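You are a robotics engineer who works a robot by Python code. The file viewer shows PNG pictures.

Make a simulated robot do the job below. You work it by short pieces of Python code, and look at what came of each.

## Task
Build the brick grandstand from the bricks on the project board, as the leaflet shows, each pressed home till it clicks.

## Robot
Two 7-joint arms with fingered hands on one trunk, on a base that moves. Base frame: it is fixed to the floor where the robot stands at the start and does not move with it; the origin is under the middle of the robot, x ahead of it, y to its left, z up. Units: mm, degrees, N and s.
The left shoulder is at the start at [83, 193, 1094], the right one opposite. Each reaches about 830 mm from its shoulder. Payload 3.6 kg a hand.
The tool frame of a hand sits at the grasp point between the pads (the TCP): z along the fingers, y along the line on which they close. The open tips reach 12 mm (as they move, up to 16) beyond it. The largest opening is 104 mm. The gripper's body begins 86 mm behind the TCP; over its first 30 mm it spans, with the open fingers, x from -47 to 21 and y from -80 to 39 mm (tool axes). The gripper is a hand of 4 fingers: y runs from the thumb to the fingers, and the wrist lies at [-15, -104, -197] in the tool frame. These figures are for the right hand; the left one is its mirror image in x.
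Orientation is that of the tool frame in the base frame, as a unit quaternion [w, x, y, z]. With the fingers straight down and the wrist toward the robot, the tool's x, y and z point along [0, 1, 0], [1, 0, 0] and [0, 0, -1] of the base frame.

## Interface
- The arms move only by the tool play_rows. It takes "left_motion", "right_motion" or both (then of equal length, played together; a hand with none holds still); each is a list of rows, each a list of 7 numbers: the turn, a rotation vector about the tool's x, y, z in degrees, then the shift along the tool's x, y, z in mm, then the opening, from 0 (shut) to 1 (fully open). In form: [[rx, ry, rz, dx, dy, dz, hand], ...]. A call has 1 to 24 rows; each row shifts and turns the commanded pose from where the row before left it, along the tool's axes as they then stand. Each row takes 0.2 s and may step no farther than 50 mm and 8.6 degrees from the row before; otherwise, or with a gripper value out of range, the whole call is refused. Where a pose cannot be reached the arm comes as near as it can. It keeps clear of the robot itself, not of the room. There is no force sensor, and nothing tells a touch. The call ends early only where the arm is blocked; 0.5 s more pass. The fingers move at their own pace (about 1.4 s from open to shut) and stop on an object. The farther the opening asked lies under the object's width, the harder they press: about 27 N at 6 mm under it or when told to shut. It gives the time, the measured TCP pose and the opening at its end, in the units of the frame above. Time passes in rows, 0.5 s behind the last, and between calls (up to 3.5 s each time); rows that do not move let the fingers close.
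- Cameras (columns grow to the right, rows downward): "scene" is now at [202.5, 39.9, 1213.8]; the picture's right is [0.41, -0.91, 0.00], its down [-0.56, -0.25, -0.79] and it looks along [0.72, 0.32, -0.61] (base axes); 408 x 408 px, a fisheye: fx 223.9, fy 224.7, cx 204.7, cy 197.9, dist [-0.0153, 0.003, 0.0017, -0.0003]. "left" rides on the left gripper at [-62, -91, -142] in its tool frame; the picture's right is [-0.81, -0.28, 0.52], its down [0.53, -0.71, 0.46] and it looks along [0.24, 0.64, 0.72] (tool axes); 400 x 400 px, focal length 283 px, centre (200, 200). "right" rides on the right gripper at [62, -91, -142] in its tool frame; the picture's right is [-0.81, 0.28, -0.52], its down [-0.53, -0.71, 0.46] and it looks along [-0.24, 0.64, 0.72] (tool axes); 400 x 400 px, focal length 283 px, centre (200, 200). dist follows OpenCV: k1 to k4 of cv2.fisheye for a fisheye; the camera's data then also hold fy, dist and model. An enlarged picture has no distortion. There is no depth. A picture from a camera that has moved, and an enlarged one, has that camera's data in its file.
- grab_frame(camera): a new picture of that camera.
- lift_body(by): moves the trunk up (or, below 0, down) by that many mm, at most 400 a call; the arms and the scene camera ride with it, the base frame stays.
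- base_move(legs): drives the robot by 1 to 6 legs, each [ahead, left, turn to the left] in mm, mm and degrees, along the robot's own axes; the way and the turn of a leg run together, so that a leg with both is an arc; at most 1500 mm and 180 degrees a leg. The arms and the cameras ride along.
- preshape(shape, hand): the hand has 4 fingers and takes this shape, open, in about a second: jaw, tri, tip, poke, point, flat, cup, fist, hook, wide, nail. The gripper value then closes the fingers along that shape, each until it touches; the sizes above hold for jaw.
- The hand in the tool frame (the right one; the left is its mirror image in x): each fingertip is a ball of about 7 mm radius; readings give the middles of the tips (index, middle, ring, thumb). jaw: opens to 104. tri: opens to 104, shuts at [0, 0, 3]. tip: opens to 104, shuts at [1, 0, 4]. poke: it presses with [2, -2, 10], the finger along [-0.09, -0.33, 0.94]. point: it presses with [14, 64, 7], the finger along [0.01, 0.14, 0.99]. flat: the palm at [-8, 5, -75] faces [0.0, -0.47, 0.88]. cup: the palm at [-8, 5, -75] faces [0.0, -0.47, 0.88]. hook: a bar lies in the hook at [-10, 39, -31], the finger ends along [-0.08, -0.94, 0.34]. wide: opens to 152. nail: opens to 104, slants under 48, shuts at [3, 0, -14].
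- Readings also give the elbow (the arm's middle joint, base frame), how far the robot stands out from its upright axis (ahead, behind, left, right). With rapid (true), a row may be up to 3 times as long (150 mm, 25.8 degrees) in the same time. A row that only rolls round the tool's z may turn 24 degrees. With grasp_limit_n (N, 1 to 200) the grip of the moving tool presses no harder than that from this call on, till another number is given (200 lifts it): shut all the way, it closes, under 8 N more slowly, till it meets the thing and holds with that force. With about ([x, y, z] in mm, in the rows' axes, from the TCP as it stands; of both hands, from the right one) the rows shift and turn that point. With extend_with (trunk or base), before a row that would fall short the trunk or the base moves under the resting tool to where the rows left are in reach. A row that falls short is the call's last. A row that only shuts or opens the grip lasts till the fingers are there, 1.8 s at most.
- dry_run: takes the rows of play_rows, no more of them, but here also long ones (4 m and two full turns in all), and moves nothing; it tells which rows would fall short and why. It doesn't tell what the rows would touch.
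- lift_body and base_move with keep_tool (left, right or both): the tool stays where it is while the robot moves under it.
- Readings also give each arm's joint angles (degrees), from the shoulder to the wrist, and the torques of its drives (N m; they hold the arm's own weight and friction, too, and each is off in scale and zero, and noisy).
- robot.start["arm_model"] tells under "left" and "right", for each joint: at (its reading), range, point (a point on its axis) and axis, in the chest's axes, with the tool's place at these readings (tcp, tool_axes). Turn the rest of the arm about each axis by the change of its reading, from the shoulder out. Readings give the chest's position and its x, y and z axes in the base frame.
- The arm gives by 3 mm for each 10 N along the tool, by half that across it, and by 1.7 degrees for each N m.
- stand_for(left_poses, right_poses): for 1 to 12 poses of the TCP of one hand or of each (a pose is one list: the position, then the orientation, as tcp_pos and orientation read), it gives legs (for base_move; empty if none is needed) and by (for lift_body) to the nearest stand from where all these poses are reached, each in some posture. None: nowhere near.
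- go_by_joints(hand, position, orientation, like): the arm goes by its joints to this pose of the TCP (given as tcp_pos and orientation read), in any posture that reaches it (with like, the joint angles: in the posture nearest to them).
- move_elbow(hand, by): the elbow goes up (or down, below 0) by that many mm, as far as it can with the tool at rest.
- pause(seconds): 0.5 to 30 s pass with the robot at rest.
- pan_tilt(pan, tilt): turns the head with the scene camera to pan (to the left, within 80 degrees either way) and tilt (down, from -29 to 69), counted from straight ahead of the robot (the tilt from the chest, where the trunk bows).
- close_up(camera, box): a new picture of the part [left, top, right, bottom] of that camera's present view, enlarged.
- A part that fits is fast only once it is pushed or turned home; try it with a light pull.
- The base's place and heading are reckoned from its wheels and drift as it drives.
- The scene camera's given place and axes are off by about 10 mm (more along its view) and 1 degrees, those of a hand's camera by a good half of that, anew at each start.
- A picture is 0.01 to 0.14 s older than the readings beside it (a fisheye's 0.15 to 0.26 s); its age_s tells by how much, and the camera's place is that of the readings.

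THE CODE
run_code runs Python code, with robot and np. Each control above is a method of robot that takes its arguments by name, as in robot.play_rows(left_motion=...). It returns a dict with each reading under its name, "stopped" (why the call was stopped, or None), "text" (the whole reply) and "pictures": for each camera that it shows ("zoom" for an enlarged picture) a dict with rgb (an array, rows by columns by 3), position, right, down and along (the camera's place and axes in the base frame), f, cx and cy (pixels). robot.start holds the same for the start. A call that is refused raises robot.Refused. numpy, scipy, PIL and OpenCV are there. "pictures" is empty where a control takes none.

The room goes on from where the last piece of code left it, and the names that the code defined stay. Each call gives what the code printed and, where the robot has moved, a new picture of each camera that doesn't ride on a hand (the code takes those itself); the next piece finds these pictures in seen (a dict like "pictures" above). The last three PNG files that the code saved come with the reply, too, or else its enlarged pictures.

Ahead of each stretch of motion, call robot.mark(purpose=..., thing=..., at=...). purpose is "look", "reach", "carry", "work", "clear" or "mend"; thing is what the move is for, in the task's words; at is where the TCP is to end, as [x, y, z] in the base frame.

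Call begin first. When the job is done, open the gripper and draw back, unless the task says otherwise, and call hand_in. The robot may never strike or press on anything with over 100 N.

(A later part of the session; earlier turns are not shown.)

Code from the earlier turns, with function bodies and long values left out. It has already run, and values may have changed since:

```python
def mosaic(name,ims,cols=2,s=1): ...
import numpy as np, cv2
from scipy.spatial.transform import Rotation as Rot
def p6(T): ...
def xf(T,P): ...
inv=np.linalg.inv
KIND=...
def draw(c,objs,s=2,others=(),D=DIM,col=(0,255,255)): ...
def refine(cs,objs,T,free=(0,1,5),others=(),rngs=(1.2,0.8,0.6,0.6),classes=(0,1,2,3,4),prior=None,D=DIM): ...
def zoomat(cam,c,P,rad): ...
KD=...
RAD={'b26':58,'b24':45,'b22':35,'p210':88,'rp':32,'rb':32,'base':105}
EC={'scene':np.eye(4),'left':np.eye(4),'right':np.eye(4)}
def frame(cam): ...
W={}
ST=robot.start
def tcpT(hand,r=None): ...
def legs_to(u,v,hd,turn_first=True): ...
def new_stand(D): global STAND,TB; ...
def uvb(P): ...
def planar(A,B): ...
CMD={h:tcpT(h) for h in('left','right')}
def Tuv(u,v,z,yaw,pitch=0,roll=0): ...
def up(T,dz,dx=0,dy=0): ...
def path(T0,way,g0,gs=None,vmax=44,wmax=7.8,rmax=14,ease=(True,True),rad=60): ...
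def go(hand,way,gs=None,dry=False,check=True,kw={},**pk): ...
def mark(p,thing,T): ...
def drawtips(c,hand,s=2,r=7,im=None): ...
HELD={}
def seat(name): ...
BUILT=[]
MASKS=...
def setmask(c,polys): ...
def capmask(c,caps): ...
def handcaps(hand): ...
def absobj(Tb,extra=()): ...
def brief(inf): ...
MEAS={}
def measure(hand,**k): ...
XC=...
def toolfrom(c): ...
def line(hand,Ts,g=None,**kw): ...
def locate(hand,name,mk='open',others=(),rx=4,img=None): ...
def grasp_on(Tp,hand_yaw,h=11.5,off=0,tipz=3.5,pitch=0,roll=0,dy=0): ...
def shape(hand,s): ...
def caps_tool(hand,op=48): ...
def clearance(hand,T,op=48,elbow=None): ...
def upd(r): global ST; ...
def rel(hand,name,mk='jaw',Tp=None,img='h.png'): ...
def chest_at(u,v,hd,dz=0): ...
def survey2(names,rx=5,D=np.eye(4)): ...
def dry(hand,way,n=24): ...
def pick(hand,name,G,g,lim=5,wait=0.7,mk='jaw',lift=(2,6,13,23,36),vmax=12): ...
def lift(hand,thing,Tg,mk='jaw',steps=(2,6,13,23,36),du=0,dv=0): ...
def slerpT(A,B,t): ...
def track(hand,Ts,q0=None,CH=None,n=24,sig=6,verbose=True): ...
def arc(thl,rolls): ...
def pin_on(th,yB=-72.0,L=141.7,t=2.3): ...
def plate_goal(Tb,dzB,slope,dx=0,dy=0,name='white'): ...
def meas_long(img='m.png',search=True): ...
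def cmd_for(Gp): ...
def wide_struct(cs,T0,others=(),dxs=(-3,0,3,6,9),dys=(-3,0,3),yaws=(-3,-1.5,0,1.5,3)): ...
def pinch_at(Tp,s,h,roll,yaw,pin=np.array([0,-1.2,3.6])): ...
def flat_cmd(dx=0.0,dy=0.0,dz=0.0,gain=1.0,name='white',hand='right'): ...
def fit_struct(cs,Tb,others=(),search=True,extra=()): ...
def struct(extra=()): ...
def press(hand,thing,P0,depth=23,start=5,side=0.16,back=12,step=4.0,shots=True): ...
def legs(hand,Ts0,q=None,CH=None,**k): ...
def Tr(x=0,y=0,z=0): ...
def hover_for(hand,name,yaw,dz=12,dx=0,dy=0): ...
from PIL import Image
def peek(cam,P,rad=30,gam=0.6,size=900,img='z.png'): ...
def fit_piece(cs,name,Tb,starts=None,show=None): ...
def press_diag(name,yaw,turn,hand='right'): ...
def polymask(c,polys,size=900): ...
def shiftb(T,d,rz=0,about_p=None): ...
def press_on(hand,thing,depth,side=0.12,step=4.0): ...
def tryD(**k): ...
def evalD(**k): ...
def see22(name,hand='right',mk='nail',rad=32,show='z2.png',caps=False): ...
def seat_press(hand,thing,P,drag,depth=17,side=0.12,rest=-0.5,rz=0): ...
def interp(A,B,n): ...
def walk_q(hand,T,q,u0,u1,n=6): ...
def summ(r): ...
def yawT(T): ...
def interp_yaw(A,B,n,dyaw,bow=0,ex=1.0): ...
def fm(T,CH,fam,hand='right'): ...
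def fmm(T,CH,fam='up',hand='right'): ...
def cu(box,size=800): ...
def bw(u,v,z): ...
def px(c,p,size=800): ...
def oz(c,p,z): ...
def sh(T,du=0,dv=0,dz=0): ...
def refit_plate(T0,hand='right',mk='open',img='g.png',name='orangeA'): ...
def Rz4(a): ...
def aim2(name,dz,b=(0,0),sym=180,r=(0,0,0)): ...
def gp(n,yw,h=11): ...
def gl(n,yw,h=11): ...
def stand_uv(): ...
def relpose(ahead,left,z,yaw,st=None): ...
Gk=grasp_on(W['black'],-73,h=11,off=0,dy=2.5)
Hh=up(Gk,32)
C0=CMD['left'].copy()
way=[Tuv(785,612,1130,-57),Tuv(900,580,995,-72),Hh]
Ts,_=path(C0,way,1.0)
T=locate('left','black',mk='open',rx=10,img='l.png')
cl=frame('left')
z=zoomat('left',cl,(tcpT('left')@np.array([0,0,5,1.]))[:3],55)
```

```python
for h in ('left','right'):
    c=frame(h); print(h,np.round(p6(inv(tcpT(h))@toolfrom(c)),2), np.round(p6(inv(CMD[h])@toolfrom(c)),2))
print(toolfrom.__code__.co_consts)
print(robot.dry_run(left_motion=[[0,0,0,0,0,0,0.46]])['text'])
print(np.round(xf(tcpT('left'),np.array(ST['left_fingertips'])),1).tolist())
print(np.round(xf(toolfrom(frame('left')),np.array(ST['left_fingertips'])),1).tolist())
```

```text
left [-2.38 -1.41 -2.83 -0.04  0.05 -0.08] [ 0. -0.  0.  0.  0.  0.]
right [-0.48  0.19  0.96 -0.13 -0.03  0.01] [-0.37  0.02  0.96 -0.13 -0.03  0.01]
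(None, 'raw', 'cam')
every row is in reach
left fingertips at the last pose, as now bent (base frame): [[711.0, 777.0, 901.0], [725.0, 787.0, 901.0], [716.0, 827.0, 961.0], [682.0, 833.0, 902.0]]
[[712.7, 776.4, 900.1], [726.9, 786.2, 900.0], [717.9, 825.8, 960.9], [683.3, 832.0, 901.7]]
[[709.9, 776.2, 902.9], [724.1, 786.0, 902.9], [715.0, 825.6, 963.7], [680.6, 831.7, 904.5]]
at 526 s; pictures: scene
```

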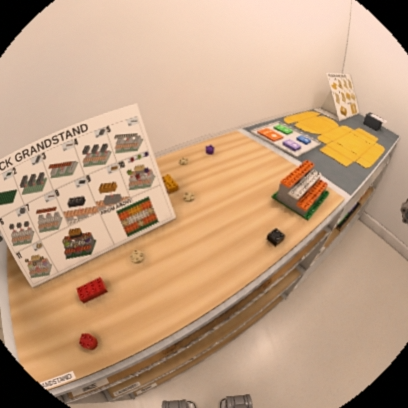

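```python
W['black']=T
Gk=grasp_on(W['black'],-73,h=11,off=0,dy=2.5)
Hk=pick('left','black',Gk,0.42,lim=5)
```

```text
left t 528.0 uv [922.98 538.38 872.4 ] meas-cmd(tool) [ 2.71  0.77  0.45 -0.04 -0.25 -0.15] w 43.8 q [79.9, 54.9, -18.8, 33.1, 83.2, -84.0, -79.2] elb [ 626.  598. 1081.] chest z 1182.2
grip 28.9 [[-7.9, 21.4, 3.6], [8.7, 21.2, 3.5], [24.8, -6.6, -56.3], [0.3, -23.8, 3.0]] None
529.4 25.3 [[-9.0, 20.2, 3.9], [6.9, 19.8, 3.2], [24.6, -7.1, -58.3], [0.7, -24.0, 3.0]]
black n 218/233 rms 0.63 sd [0.33 0.57 0.6  0.58 0.54 0.34] uv [919.  540.  857.7] tilt [ 0.33 -0.29 16.47] 
 tips in piece [[-8.5, -22.5, 11.1], [7.4, -21.9, 11.7], [0.7, 21.8, 11.7]] w 25.3 tips [[-9.0, 20.2, 3.9], [6.9, 19.8, 3.2], [0.7, -24.0, 3.0]] tq [10.58, 10.09, 1.84, 3.9, 0.84, 0.23, 0.12]
at 529 s; pictures: scene, g.png
```

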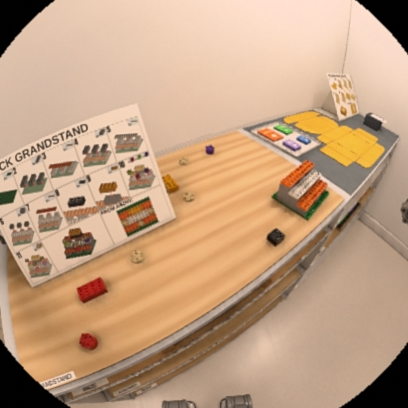

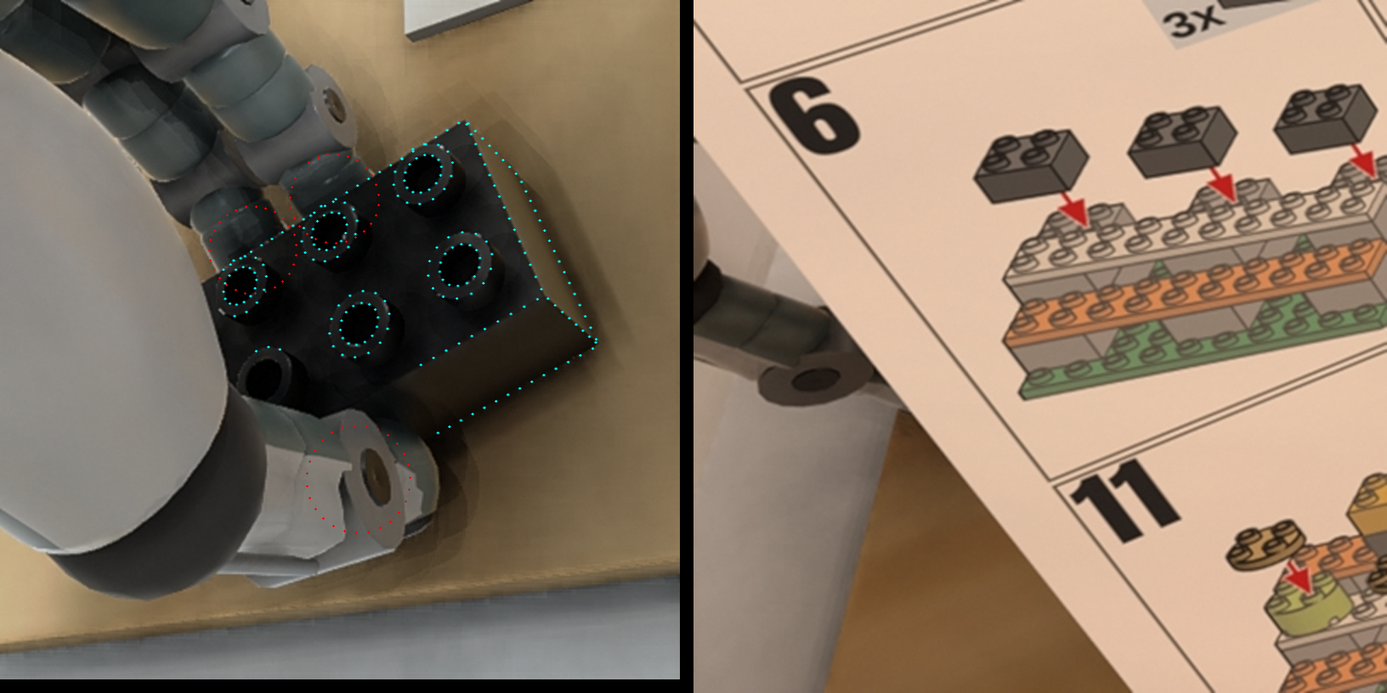

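```python
r=lift('left','black 2x4 brick',gl('black',186),steps=(2,6,12,20))
print(ST['left_fingertips'])
```

```text
left t 530.6 uv [923.05 539.2  891.  ] meas-cmd(tool) [ 3.01 -0.    1.85  0.07 -0.22 -0.15] w 25.2 q [80.4, 56.2, -18.5, 36.0, 83.1, -85.8, -76.6] elb [ 620.  604. 1086.] chest z 1182.2
black n 221/234 rms 0.56 sd [0.25 0.57 0.58 0.55 0.42 0.29] uv [918.  540.2 877.1] tilt [ 0.97  0.97 16.8 ] 
 tips in piece [[-8.3, -22.7, 11.2], [7.5, -22.2, 12.1], [1.1, 21.6, 11.3]] w 25.2 tips [[-9.0, 20.2, 3.9], [6.9, 19.8, 3.2], [0.7, -24.0, 3.0]] tq [10.79, 10.68, 2.09, 3.72, 0.84, 0.13, 0.11]
moved in hand [-0.48  0.41  0.08  0.91  1.13  0.25]
[[-9.0, 20.2, 3.9], [6.9, 19.8, 3.2], [24.5, -5.8, -63.6], [0.7, -24.0, 3.0]]
at 531 s; pictures: scene, h.png
```

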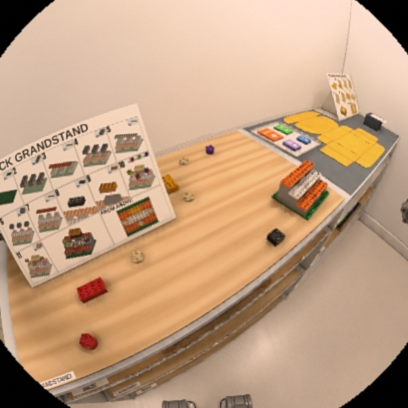

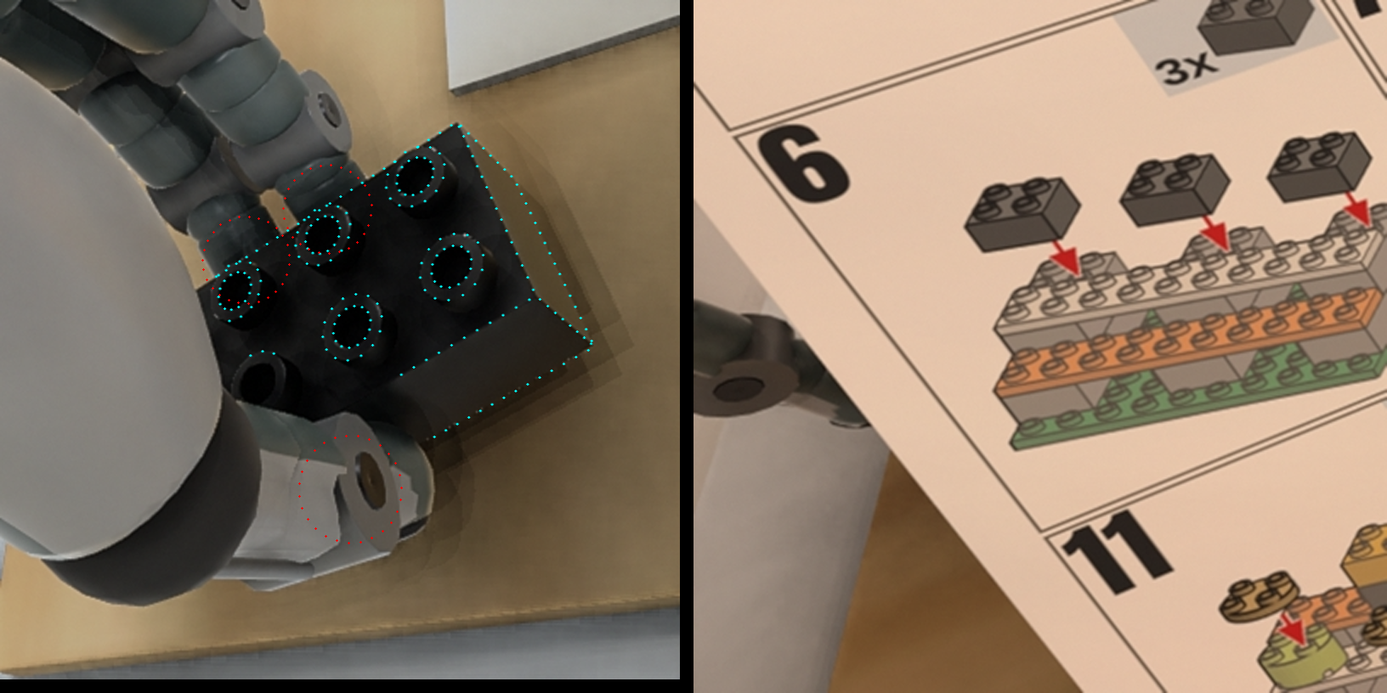

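```python
C0=CMD['left'].copy()
for v in (555,565,575):
    print(v,[clearance('left',Tuv(u,v,905,-75),op=30)['panel'][0] for u in (900,860,820,780,740,700,660)])
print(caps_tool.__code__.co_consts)
Hb=hover_for('left','black',186,14); print(np.round(uvb(Hb[:3,3])),yawT(Hb))
q0=np.array(ST['left_joint angles'],float)
way=[Tuv(880,568,908,-75),Tuv(690,568,915,-80),Tuv(610,480,930,-95)]
Ts,_=path(C0,way,0,vmax=36); r=track('left',Ts,verbose=False); print(summ(r),np.round(r[-1][3]),np.round(r[-1][4]), min(clearance('left',T,op=30)['panel'][0] for T in Ts))
su=stand_uv()
for st in ((195,40,-31),(195,0,-31),(195,40,-40),(195,80,-45),(195,0,-40)):
    # hand rides along
    Rr=Tuv(*st[:2],0,st[2])@inv(Tuv(su[0],su[1],0,su[2]))
    T1=Rr@Ts[-1]; CH=chest_at(*st)
    A=Hb.copy(); A[2,3]+=14
    B=slerpT(T1,A,0.3); B[2,3]=A[2,3]
    r2=track('left',interp(T1,B,4)+interp(B,A,10)+[Hb,up(Hb,-12)],q0=r[-1][3],CH=CH,verbose=False)
    print(st,np.round(uvb(T1[:3,3])),summ(r2),np.round(r2[-1][3]),'m%.0f'%r2[-1][0],np.round(r2[-1][4]))
```

```text
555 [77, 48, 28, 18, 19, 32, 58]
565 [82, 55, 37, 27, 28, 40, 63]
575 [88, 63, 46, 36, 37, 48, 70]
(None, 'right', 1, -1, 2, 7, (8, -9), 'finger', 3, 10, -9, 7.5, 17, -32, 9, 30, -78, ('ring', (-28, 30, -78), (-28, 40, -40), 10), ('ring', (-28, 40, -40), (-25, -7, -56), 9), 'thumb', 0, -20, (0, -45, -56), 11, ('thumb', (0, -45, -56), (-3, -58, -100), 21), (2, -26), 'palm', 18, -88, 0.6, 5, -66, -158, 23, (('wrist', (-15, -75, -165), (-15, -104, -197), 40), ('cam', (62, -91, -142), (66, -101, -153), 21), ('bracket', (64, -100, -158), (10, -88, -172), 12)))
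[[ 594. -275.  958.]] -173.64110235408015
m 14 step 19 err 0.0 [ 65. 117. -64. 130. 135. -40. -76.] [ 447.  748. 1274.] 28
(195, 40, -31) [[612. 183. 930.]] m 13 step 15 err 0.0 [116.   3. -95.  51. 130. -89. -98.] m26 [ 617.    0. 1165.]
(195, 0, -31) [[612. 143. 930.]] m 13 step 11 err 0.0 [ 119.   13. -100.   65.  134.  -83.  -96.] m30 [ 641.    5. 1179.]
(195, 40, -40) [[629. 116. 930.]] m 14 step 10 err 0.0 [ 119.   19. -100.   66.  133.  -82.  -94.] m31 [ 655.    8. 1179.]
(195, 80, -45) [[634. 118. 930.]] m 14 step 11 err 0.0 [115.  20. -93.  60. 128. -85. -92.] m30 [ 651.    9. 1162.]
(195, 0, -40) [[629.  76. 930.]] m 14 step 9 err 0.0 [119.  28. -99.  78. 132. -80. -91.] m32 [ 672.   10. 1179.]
at 531 s; pictures: none, as the robot has not moved
```

```python
way=[Tuv(885,570,908,-75),Tuv(690,570,915,-80),Tuv(645,470,935,-95)]
Ts,_=path(C0,way,0,vmax=34); print(min(clearance('left',T,op=30)['panel'][0] for T in Ts))
mark('carry','black 2x4 brick',Hb)
go('left',way,vmax=34,rad=35)
H0=HELD['left'][1].copy()
o=rel('left','black',Tp=tcpT('left')@H0); print('moved',np.round(p6(inv(H0)@o[1]),2))
```

```text
29
13 rows: every row is in reach
left t 533.7 uv [647.12 470.04 932.6 ] meas-cmd(tool) [ 2.11 -0.22  2.4  -0.19 -0.37 -0.27] w 25.2 q [-3.1, 59.4, 42.2, 122.4, 100.3, -86.0, -49.1] elb [ 447.  735. 1041.] chest z 1185.0
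black n 226/235 rms 0.71 sd [0.21 0.54 0.57 0.51 0.4  0.29] uv [643.8 471.2 918.5] tilt [ 0.79  0.85 -3.17] 
 tips in piece [[-8.9, -21.7, 11.9], [7.0, -21.7, 12.8], [-0.2, 20.1, 12.4]] w 25.2 tips [[-9.0, 20.2, 3.9], [6.9, 19.8, 3.2], [-1.5, -21.8, 2.8]] tq [3.64, 11.85, 4.06, 1.84, 0.96, 0.52, 0.06]
moved [-0.19 -0.73 -0.79 -0.16 -0.01  2.03]
at 534 s; pictures: scene, h.png
```

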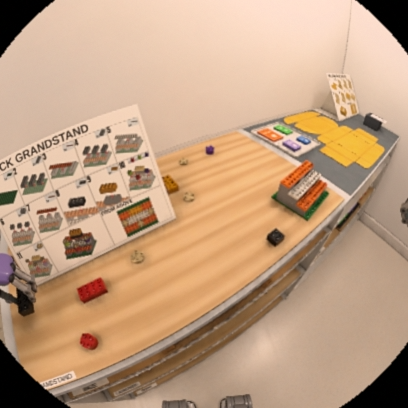

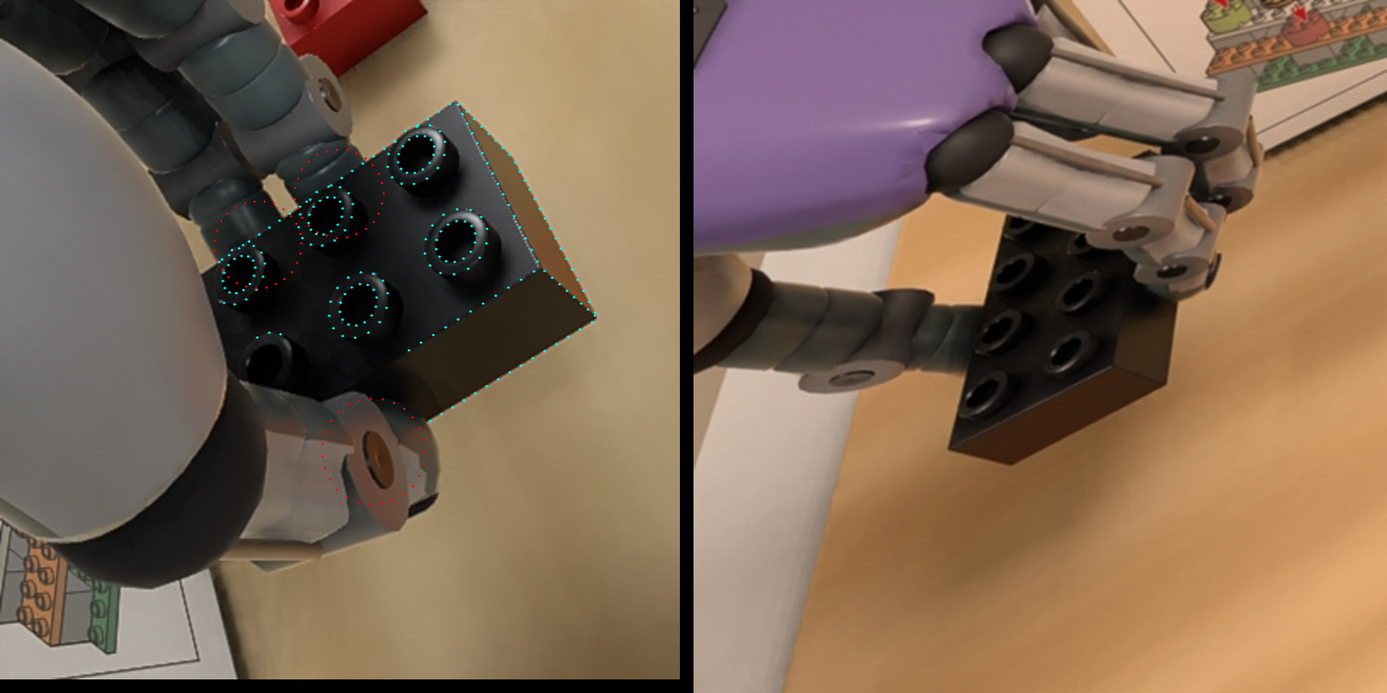

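```python
HELD['left']=('black',o[1].copy())
L=legs_to(195,35,-31); print(L)
L=[l for l in L if abs(l[0])+abs(l[1])+abs(l[2])>1.5]; print(L)
r=robot.base_move(legs=L); upd(r); print(r['stopped'],r['robot x, y, heading'])
for h in ('left','right'): CMD[h]=tcpT(h)
print(np.round(stand_uv(),1),np.round(uvb(CMD['left'][:3,3])),yawT(CMD['left']))
H0=HELD['left'][1].copy()
o=rel('left','black',Tp=tcpT('left')@H0); print('moved',np.round(p6(inv(H0)@o[1]),2)); HELD['left']=('black',o[1].copy())
res=survey2(['black22','tanB','tanC','purple','yellow','lime'],rx=10)
```

```text
[[157.22684424434118, -257.9984168461982, 0.0]]
[[157.22684424434118, -257.9984168461982, 0.0]]
None [169.0, 103.1, -12.9]
[192.1  38.7 -31.3] [[647. 169. 933.]] -94.84001787621982
black n 227/235 rms 0.76 sd [0.22 0.51 0.54 0.52 0.41 0.29] uv [645.4 171.  918.1] tilt [-0.93 -0.02 -4.24] 
 tips in piece [[-9.2, -22.3, 11.8], [8.3, -20.5, 12.1], [-0.0, 20.8, 12.1]] w 23.5 tips [[-9.0, 20.2, 3.9], [8.5, 18.2, 3.6], [-0.2, -23.0, 4.1]] tq [3.5, 12.07, 3.9, 2.09, 0.81, 0.47, 0.15]
moved [ 0.94  0.06 -0.39 -1.7  -0.88 -1.12]
black22 0.58 n 223/234 rms 0.66 sd [0.08 0.06 0.3 ] [-0.88 -3.56 -0.31]
tanB 0.59 n 182/192 rms 0.80 sd [0.09 0.1  0.54] [ 4.34 -1.98 -0.33]
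tanC 0.51 n 164/191 rms 1.04 sd [0.16 0.12 0.78] [-0.33 -5.75 -0.38]
purple 0.6 n 179/204 rms 1.03 sd [0.19 0.12 0.94] [ 0.91 -5.03 -0.46]
yellow 0.6 n 369/387 rms 0.78 sd [0.1  0.06 0.16] [-3.09 -5.27 -1.68]
lime 0.57 n 180/203 rms 0.99 sd [0.17 0.1  0.77] [ 0.97 -6.   -0.36]
at 537 s; pictures: scene, h.png
```

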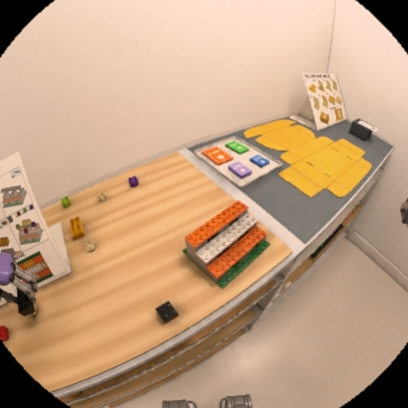

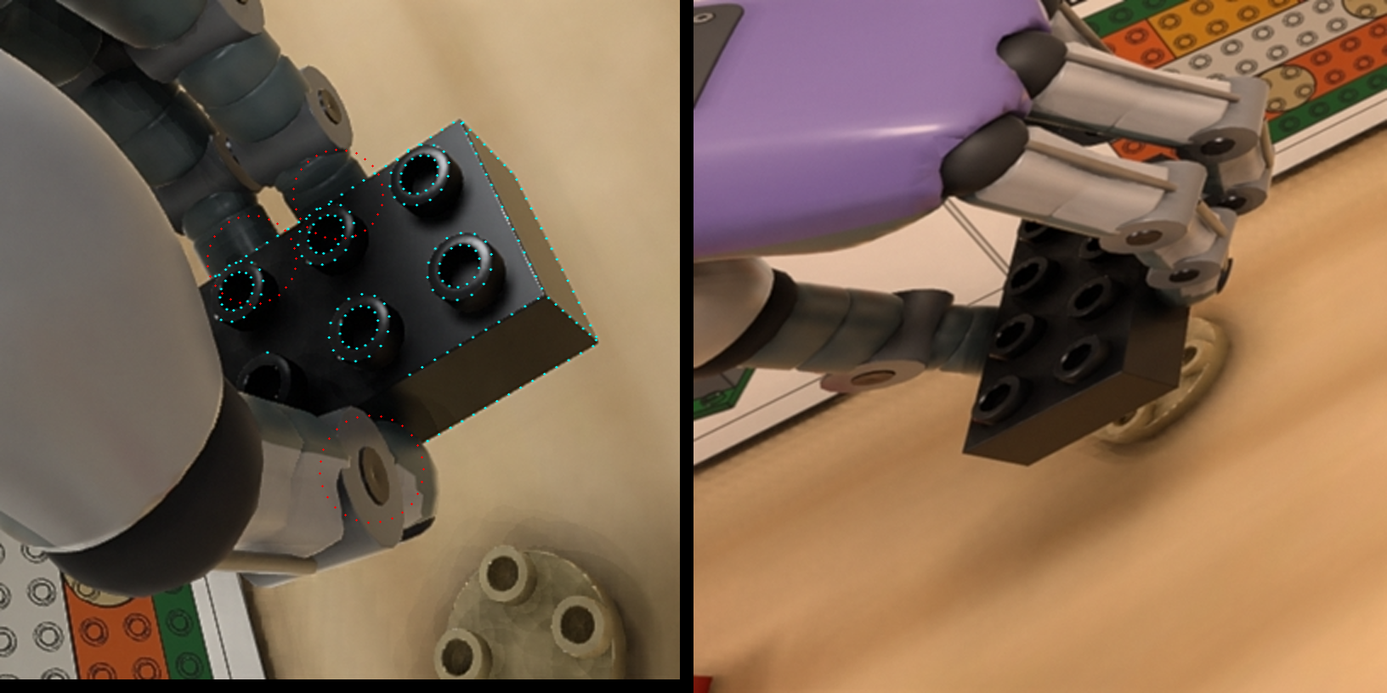

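```python
ns=['black22','tanB','tanC','purple','lime']
o=planar([W[n][:3,3] for n in ns],[res[n][:3,3] for n in ns]); print(np.round(p6(o[0]),2),np.round(o[1],1).tolist())
new_stand(o[0]); W['yellow']=res['yellow']
Hb=hover_for('left','black',186,16)
C0=CMD['left'].copy()
A=up(Hb,12); B=slerpT(C0,A,0.3); B[2,3]=A[2,3]
way=[B,A,Hb]
d=dry('left',way+[up(Hb,-14)])
Ts,_=path(C0,way,0,vmax=36); r=track('left',Ts); print(min(clearance('left',T,op=30)['panel'][0] for T in Ts))
```

```text
[ 1.36 -0.45  0.    0.    0.   -0.29] [[1.5, 0.7], [-0.0, -0.0], [-0.6, 0.0], [-0.2, -0.4], [-0.7, -0.2]]
every row is in reach
left fingertips at the last pose, as now bent (base frame): [[628.0, -70.0, 943.0], [637.0, -86.0, 942.0], [664.0, -91.0, 1011.0], [671.0, -61.0, 943.0]]
  m 21 step 2 err 0.0 [ -2.  61.  40. 123. 101. -85. -49.] [ 454.  434. 1048.]
  m 20 step 11 err 0.0 [  7.  77.  23. 124. 109. -74. -50.] [ 510.  429. 1109.]
  m 23 step 12 err 0.0 [-10. 109.  28. 121. 132. -51. -65.] [ 576.  371. 1249.]
  m 22 step 7 err 0.0 [-26. 125.  43. 114. 141. -51. -73.] [ 620.  293. 1273.]
  m 9 step 7 err 0.0 [-38. 138.  56. 103. 143. -57. -78.] [ 647.  214. 1262.]
  m 0 step 15 err 19.7 [-54. 147.  77.  87. 134. -72. -79.] [ 661.  152. 1208.]
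  m 0 step 7 err 144.9 [-63. 147.  89.  73. 126. -85. -84.] [ 662.  151. 1175.]
  m 0 step 1 err 199.8 [-63. 147.  90.  68. 126. -88. -88.] [ 662.  151. 1171.]
  m 0 step 1 err 201.3 [-64. 147.  90.  67. 125. -87. -88.] [ 662.  151. 1168.]
  min margin 0, max step 20, max err 201.3
77
at 537 s; pictures: scene
```

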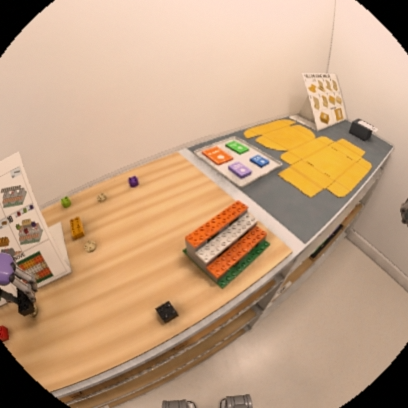

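```python
mark('carry','black 2x4 brick',Hb)
go('left',way,vmax=34)
measure('left',scene=True)
```

```text
17 rows: every row is in reach
left t 541.2 uv [ 594.49 -274.4   959.5 ] meas-cmd(tool) [ 0.37 -0.06  1.27  0.24  0.16  0.05] w 23.3 q [106.7, 1.0, -69.3, 50.3, 104.9, -101.5, -91.6] elb [ 601.   -7. 1127.] chest z 1185.4
held n 444/467 rms 0.63 sd [0.18 0.36 0.41 0.37 0.32 0.21] moved in hand [-0.28  0.59  0.62  0.83  0.48 -1.14]
struct n 1891/2200 rms 0.85 sd [0.06 0.06 0.1  0.06 0.04 0.04] vs map [-3.76 -2.41 -1.31 -0.06 -0.12  0.02]
ERR hand cam [ 2.39  2.35 17.99  0.17 -0.97 -1.16]
ERR scene    [ 1.6   1.88 18.45 -0.06 -0.22 -1.53] n 860/936 rms 0.80 sd [0.28 0.41 0.52 0.13 0.16 0.1 ] | n 207/231 rms 0.71 sd [0.86 0.88 1.18 0.52 0.42 0.29]
at 541 s; pictures: scene, m.png
```

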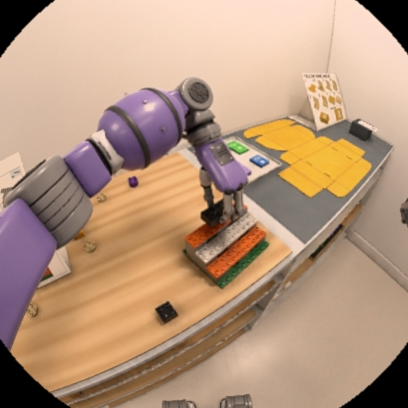

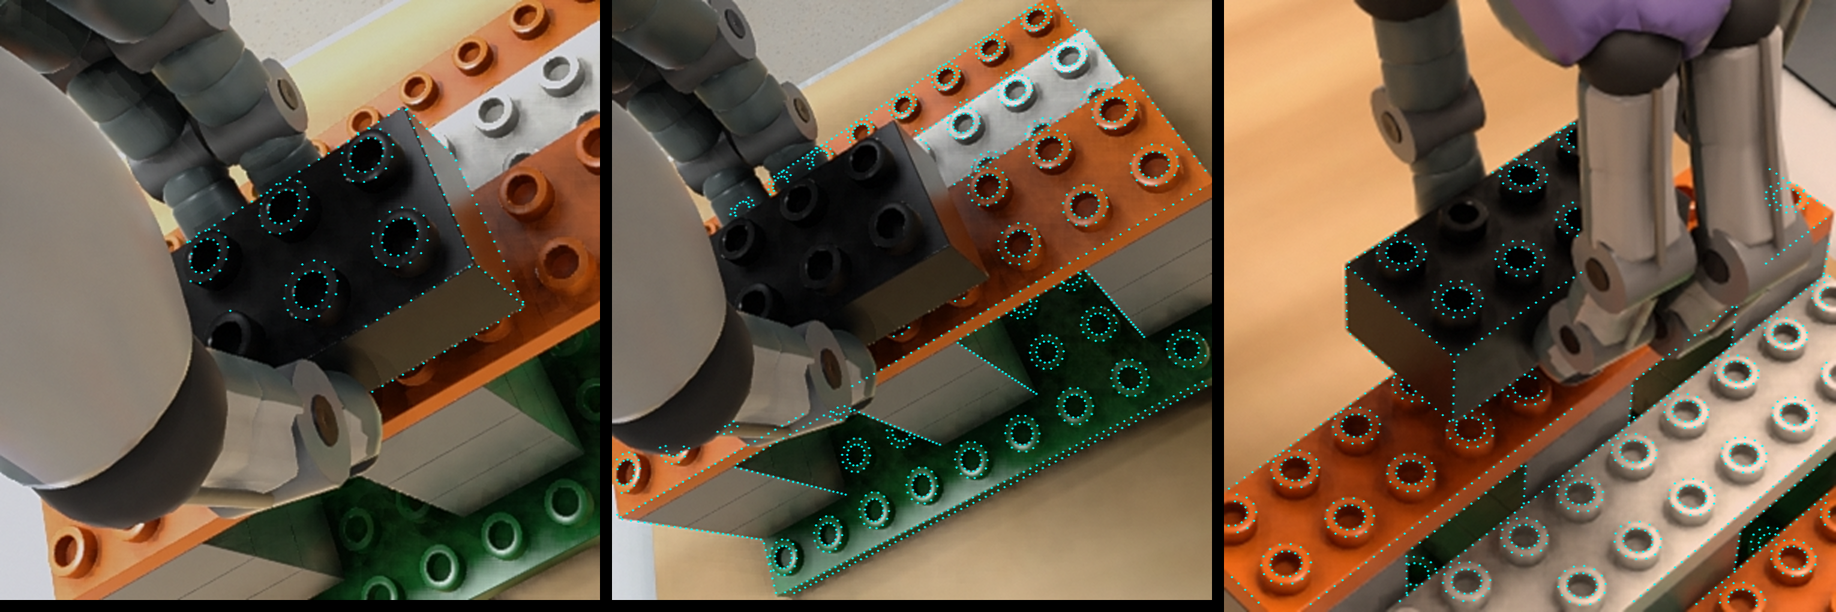

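```python
A=aim2('black',6.0,b=(0.1,0.1))
line('left',[slerpT(CMD['left'],A,t) for t in (0.45,0.85,1)])
measure('left',scene=True)
```

```text
left t 542.0 uv [ 592.17 -276.37  948.4 ] meas-cmd(tool) [-0.14  0.45  0.39  0.29  0.05 -0.03] w 24.3 q [105.3, 0.8, -69.1, 49.6, 104.5, -100.3, -91.7] elb [ 601.   -9. 1119.] chest z 1185.4
held n 443/473 rms 0.69 sd [0.19 0.36 0.39 0.38 0.34 0.23] moved in hand [-0.66  0.15  0.24  0.26  0.15  1.57]
struct n 1854/2117 rms 0.87 sd [0.06 0.06 0.1  0.05 0.04 0.04] vs map [-3.4  -1.95 -2.02 -0.03 -0.16  0.21]
ERR hand cam [ 0.51  1.15  6.7   0.24 -0.2   1.44]
ERR scene    [ 0.28  1.14  6.41 -0.    0.6   1.02] n 919/990 rms 0.73 sd [0.24 0.36 0.46 0.12 0.16 0.09] | n 211/248 rms 0.69 sd [0.81 0.76 1.08 0.5  0.4  0.28]
at 542 s; pictures: scene, m.png
```

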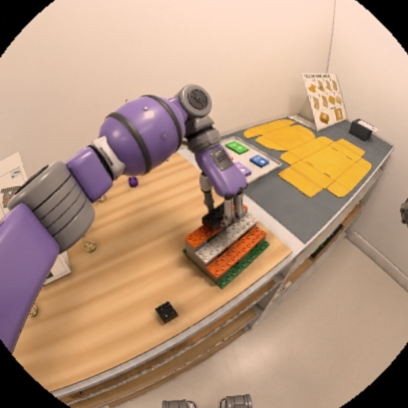

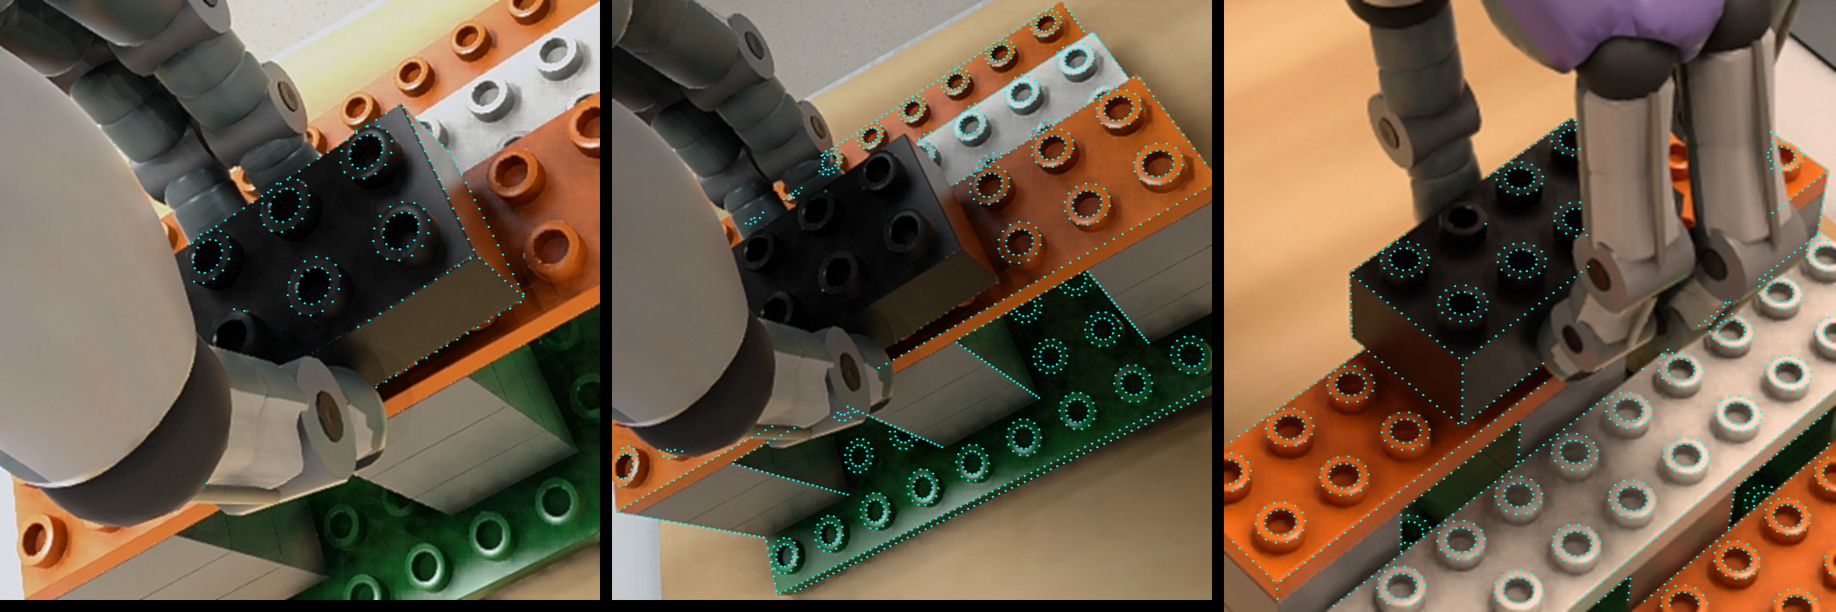

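```python
A=aim2('black',4.0,b=(0.1,-0.1),r=(0,0,0.15)); A1=up(A,1.5)
line('left',[A1,A])
measure('left',scene=True)
```

```text
left t 542.8 uv [ 591.89 -278.18  946.1 ] meas-cmd(tool) [0.47 0.53 0.   0.07 0.22 0.01] w 24.4 q [105.3, 0.1, -69.1, 47.9, 104.5, -100.9, -93.8] elb [ 599.  -12. 1121.] chest z 1185.4
held n 437/472 rms 0.70 sd [0.2  0.37 0.39 0.38 0.35 0.23] moved in hand [ 0.   -0.09  0.22 -0.23  0.37  0.13]
struct n 1843/2087 rms 0.85 sd [0.06 0.06 0.09 0.05 0.04 0.04] vs map [-3.12 -3.24 -2.03 -0.02 -0.07 -0.02]
ERR hand cam [ 0.14 -0.48  4.68  0.24  0.33  0.49]
ERR scene    [-0.56 -0.75  4.19 -0.05  0.94  0.22] n 911/1010 rms 0.74 sd [0.25 0.38 0.48 0.12 0.15 0.09] | n 211/238 rms 0.68 sd [0.87 0.86 1.19 0.51 0.43 0.29]
at 543 s; pictures: scene, m.png
```

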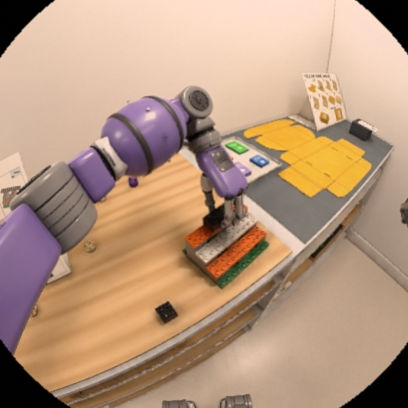

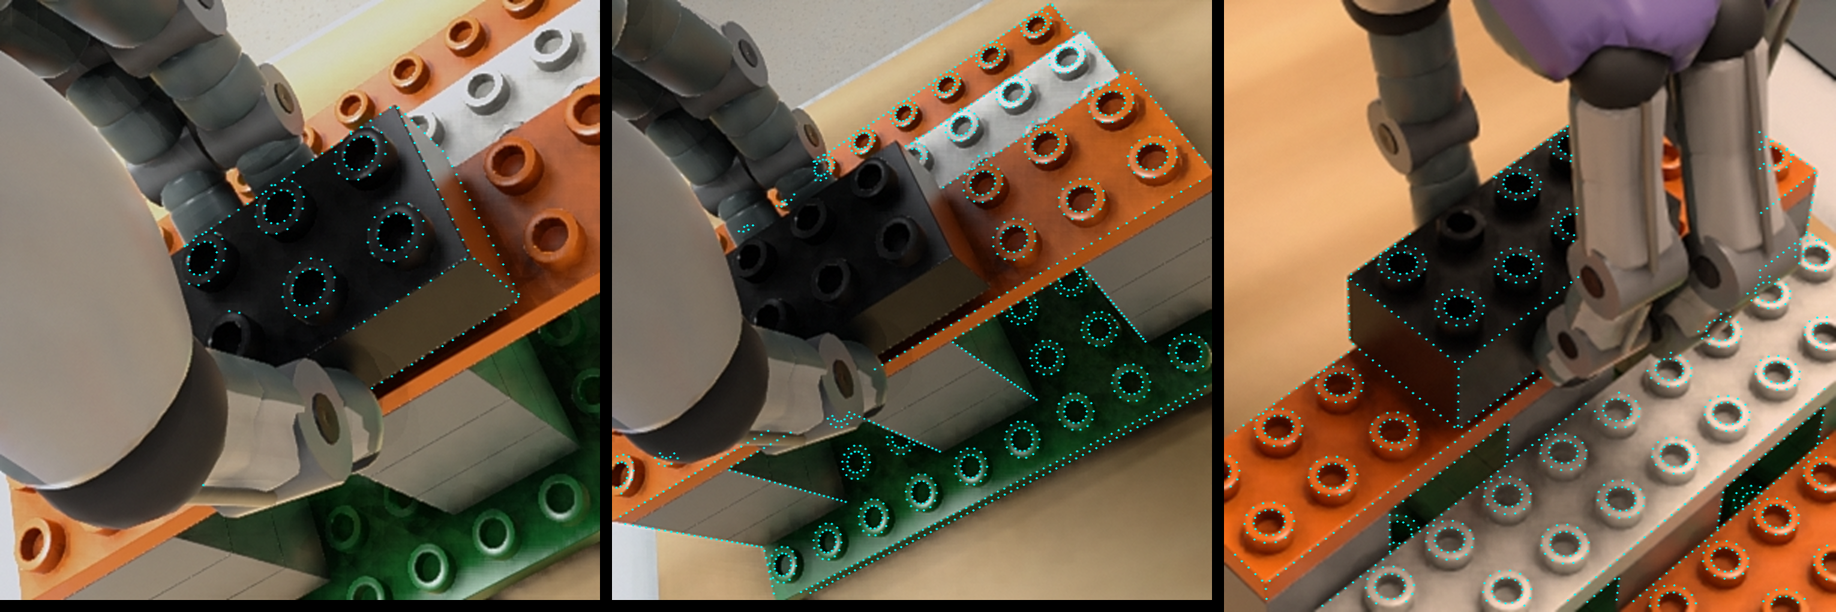

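```python
def recam(c,D):
    "camera moved by D"
    c=dict(c); c['position']=xf(D,np.asarray(c['position'],float)[None])[0]
    for k in ('right','down','along'): c[k]=D[:3,:3]@np.asarray(c[k],float)
    return c
def hands_mask(c):
    m=None
    for h in ('left','right'):
        mm=capmask(c,handcaps(h))['mask']; m=mm if m is None else (m|mm)
    c=dict(c); c['mask']=m.astype(bool); return c
def joint(hand,name,mk='jaw',Th=None,scene=True,img='j.png',rad=None):
    "piece against the build, from the hand camera and the scene camera crossed"
    Tb=MEAS['Tb']; Th=MEAS['Th'] if Th is None else Th
    E=inv(Tb)@Th; rad=rad or min(RAD[KD[name]],45)
    sv=list(BUILT)
    if name in BUILT: BUILT.remove(name)
    try:
        ob=struct(); oth=absobj(Tb)
        c0=frame(hand); cs=[setmask(zoomat(hand,c0,(Th@np.array([0,0,10,1.]))[:3],rad),MASKS[mk])]
        if scene:
            s0=frame('scene')
            zs=[hands_mask(zoomat('scene',s0,(Tb@np.array([*P,1.]))[:3],r)) for P,r in (((0,35,45),75),((0,-35,45),75),(tuple(E[:3,3]),55))]
            Ts,i=refine(zs,ob,MEAS.get('Ds',np.eye(4))@Tb,free=(0,1,2,3,4,5),others=[(KD[name],MEAS.get('Ds',np.eye(4))@Th)],rngs=(4,3,2,1.5,1.0,0.8,0.6))
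            D=Tb@inv(Ts); MEAS['Ds']=inv(D); print('scene struct',brief(i),np.round(p6(inv(Tb)@Ts),1))
            z=hands_mask(zoomat('scene',s0,(Ts@E@np.array([0,0,10,1.]))[:3],rad)); cs.append(recam(z,D))
        T,i=refine(cs,KD[name],Th,free=(0,1,2,3,4,5),others=oth,rngs=(1.5,1.0,0.8,0.6))
    finally: BUILT[:]=sv
    S=Tb@seat(name); sym=90 if KIND[KD[name]][0]==2 else 180
    S=max([S@Rz4(a) for a in range(0,360,sym)],key=lambda P:np.trace(P[:3,:3].T@T[:3,:3]))
    d=Tb[:3,:3].T@(T[:3,3]-S[:3,3]); rv=np.degrees(Tb[:3,:3].T@Rot.from_matrix(T[:3,:3]@S[:3,:3].T).as_rotvec())
    print('JOINT',name,np.round(d,2),np.round(rv,2),brief(i))
    if img: mosaic(img,[cv2.resize(draw(c,[(KD[name],T)],2,others=oth),(800,800)) for c in cs],len(cs),1.0)
    MEAS['Th']=T; return T
print(RAD)
T=joint('left','black')
```

```text
{'b26': 58, 'b24': 45, 'b22': 35, 'p210': 88, 'rp': 32, 'rb': 32, 'base': 105, 'i210': 88}
scene struct n 4504/4917 rms 0.73 sd [0.08 0.12 0.16 0.05 0.06 0.03] [-0.3  4.9  3.7  0.1  0.   0.1]
JOINT black [-0.41 -0.69  4.16] [0.21 0.73 0.42] n 428/475 rms 0.76 sd [0.11 0.13 0.09 0.34 0.24 0.17]
at 543 s; pictures: j.png
```

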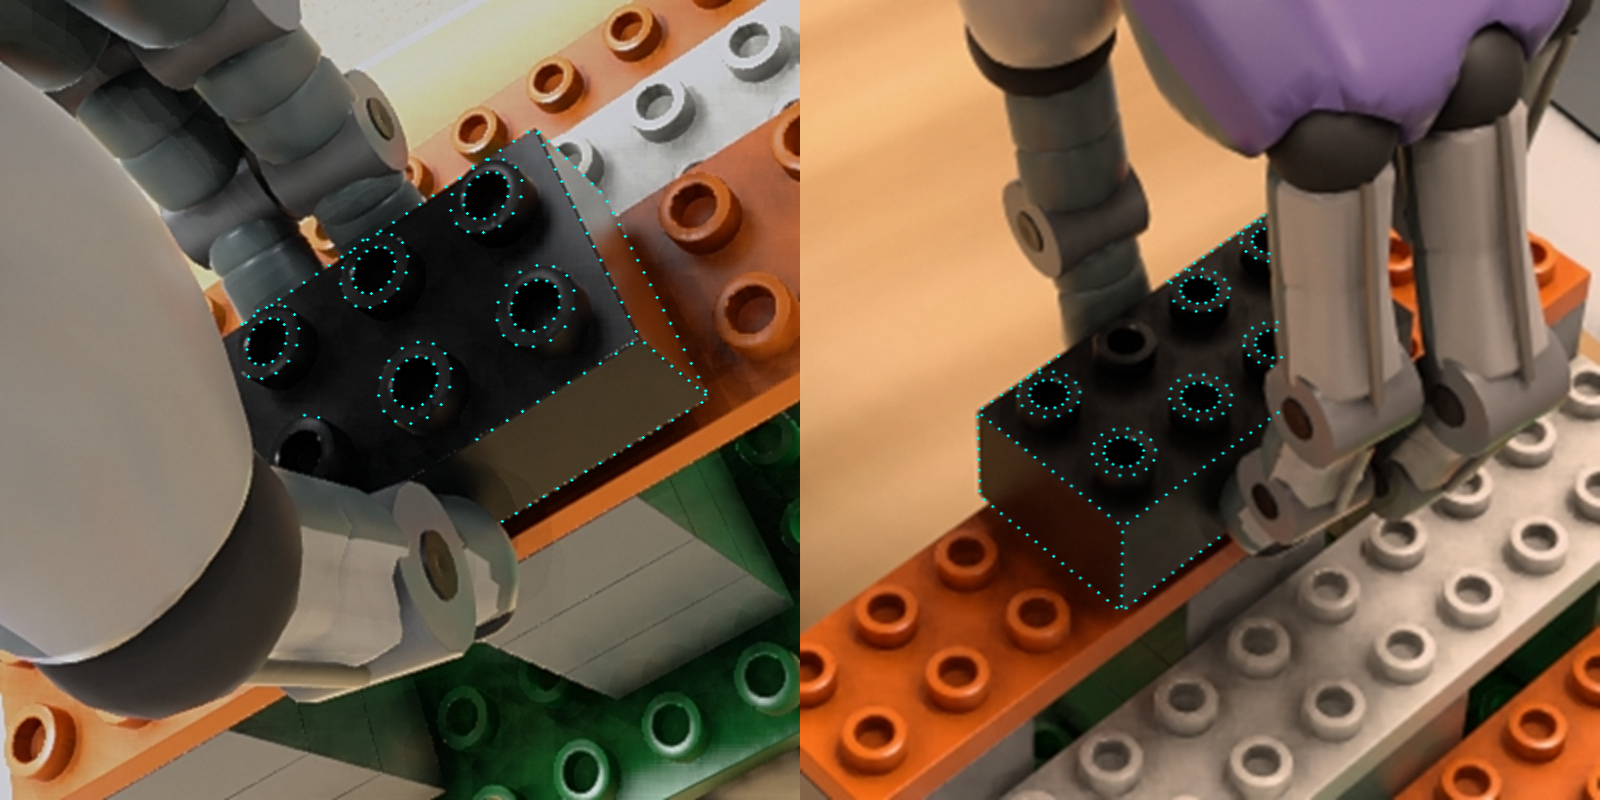

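```python
A=aim2('black',2.8,b=(0.1,0.15)); A1=up(A,1.4)
line('left',[A1,A])
measure('left',scene=False); T=joint('left','black')
```

```text
left t 543.5 uv [ 592.13 -275.21  946.1 ] meas-cmd(tool) [-1.55  0.33 -1.39 -0.06 -0.1   0.16] w 24.6 q [105.3, 0.4, -69.4, 48.9, 104.2, -100.9, -93.6] elb [ 598.  -11. 1120.] chest z 1185.4
held n 432/467 rms 0.70 sd [0.2  0.37 0.41 0.38 0.34 0.24] moved in hand [ 0.65 -0.12 -0.24  0.19 -0.2  -0.15]
struct n 1843/2058 rms 0.87 sd [0.06 0.06 0.09 0.05 0.04 0.04] vs map [-4.2  -1.39 -1.49  0.04 -0.02 -0.1 ]
ERR hand cam [ 0.36  0.23  3.95  0.1  -0.58 -0.09]
scene struct n 4533/4943 rms 0.72 sd [0.08 0.12 0.16 0.05 0.06 0.03] [ 0.4  3.2  3.5  0.1 -0.1  0.1]
JOINT black [0.02 0.08 3.71] [-0.09 -0.14 -0.05] n 417/458 rms 0.74 sd [0.11 0.13 0.1  0.34 0.25 0.17]
at 544 s; pictures: scene, m.png, j.png
```

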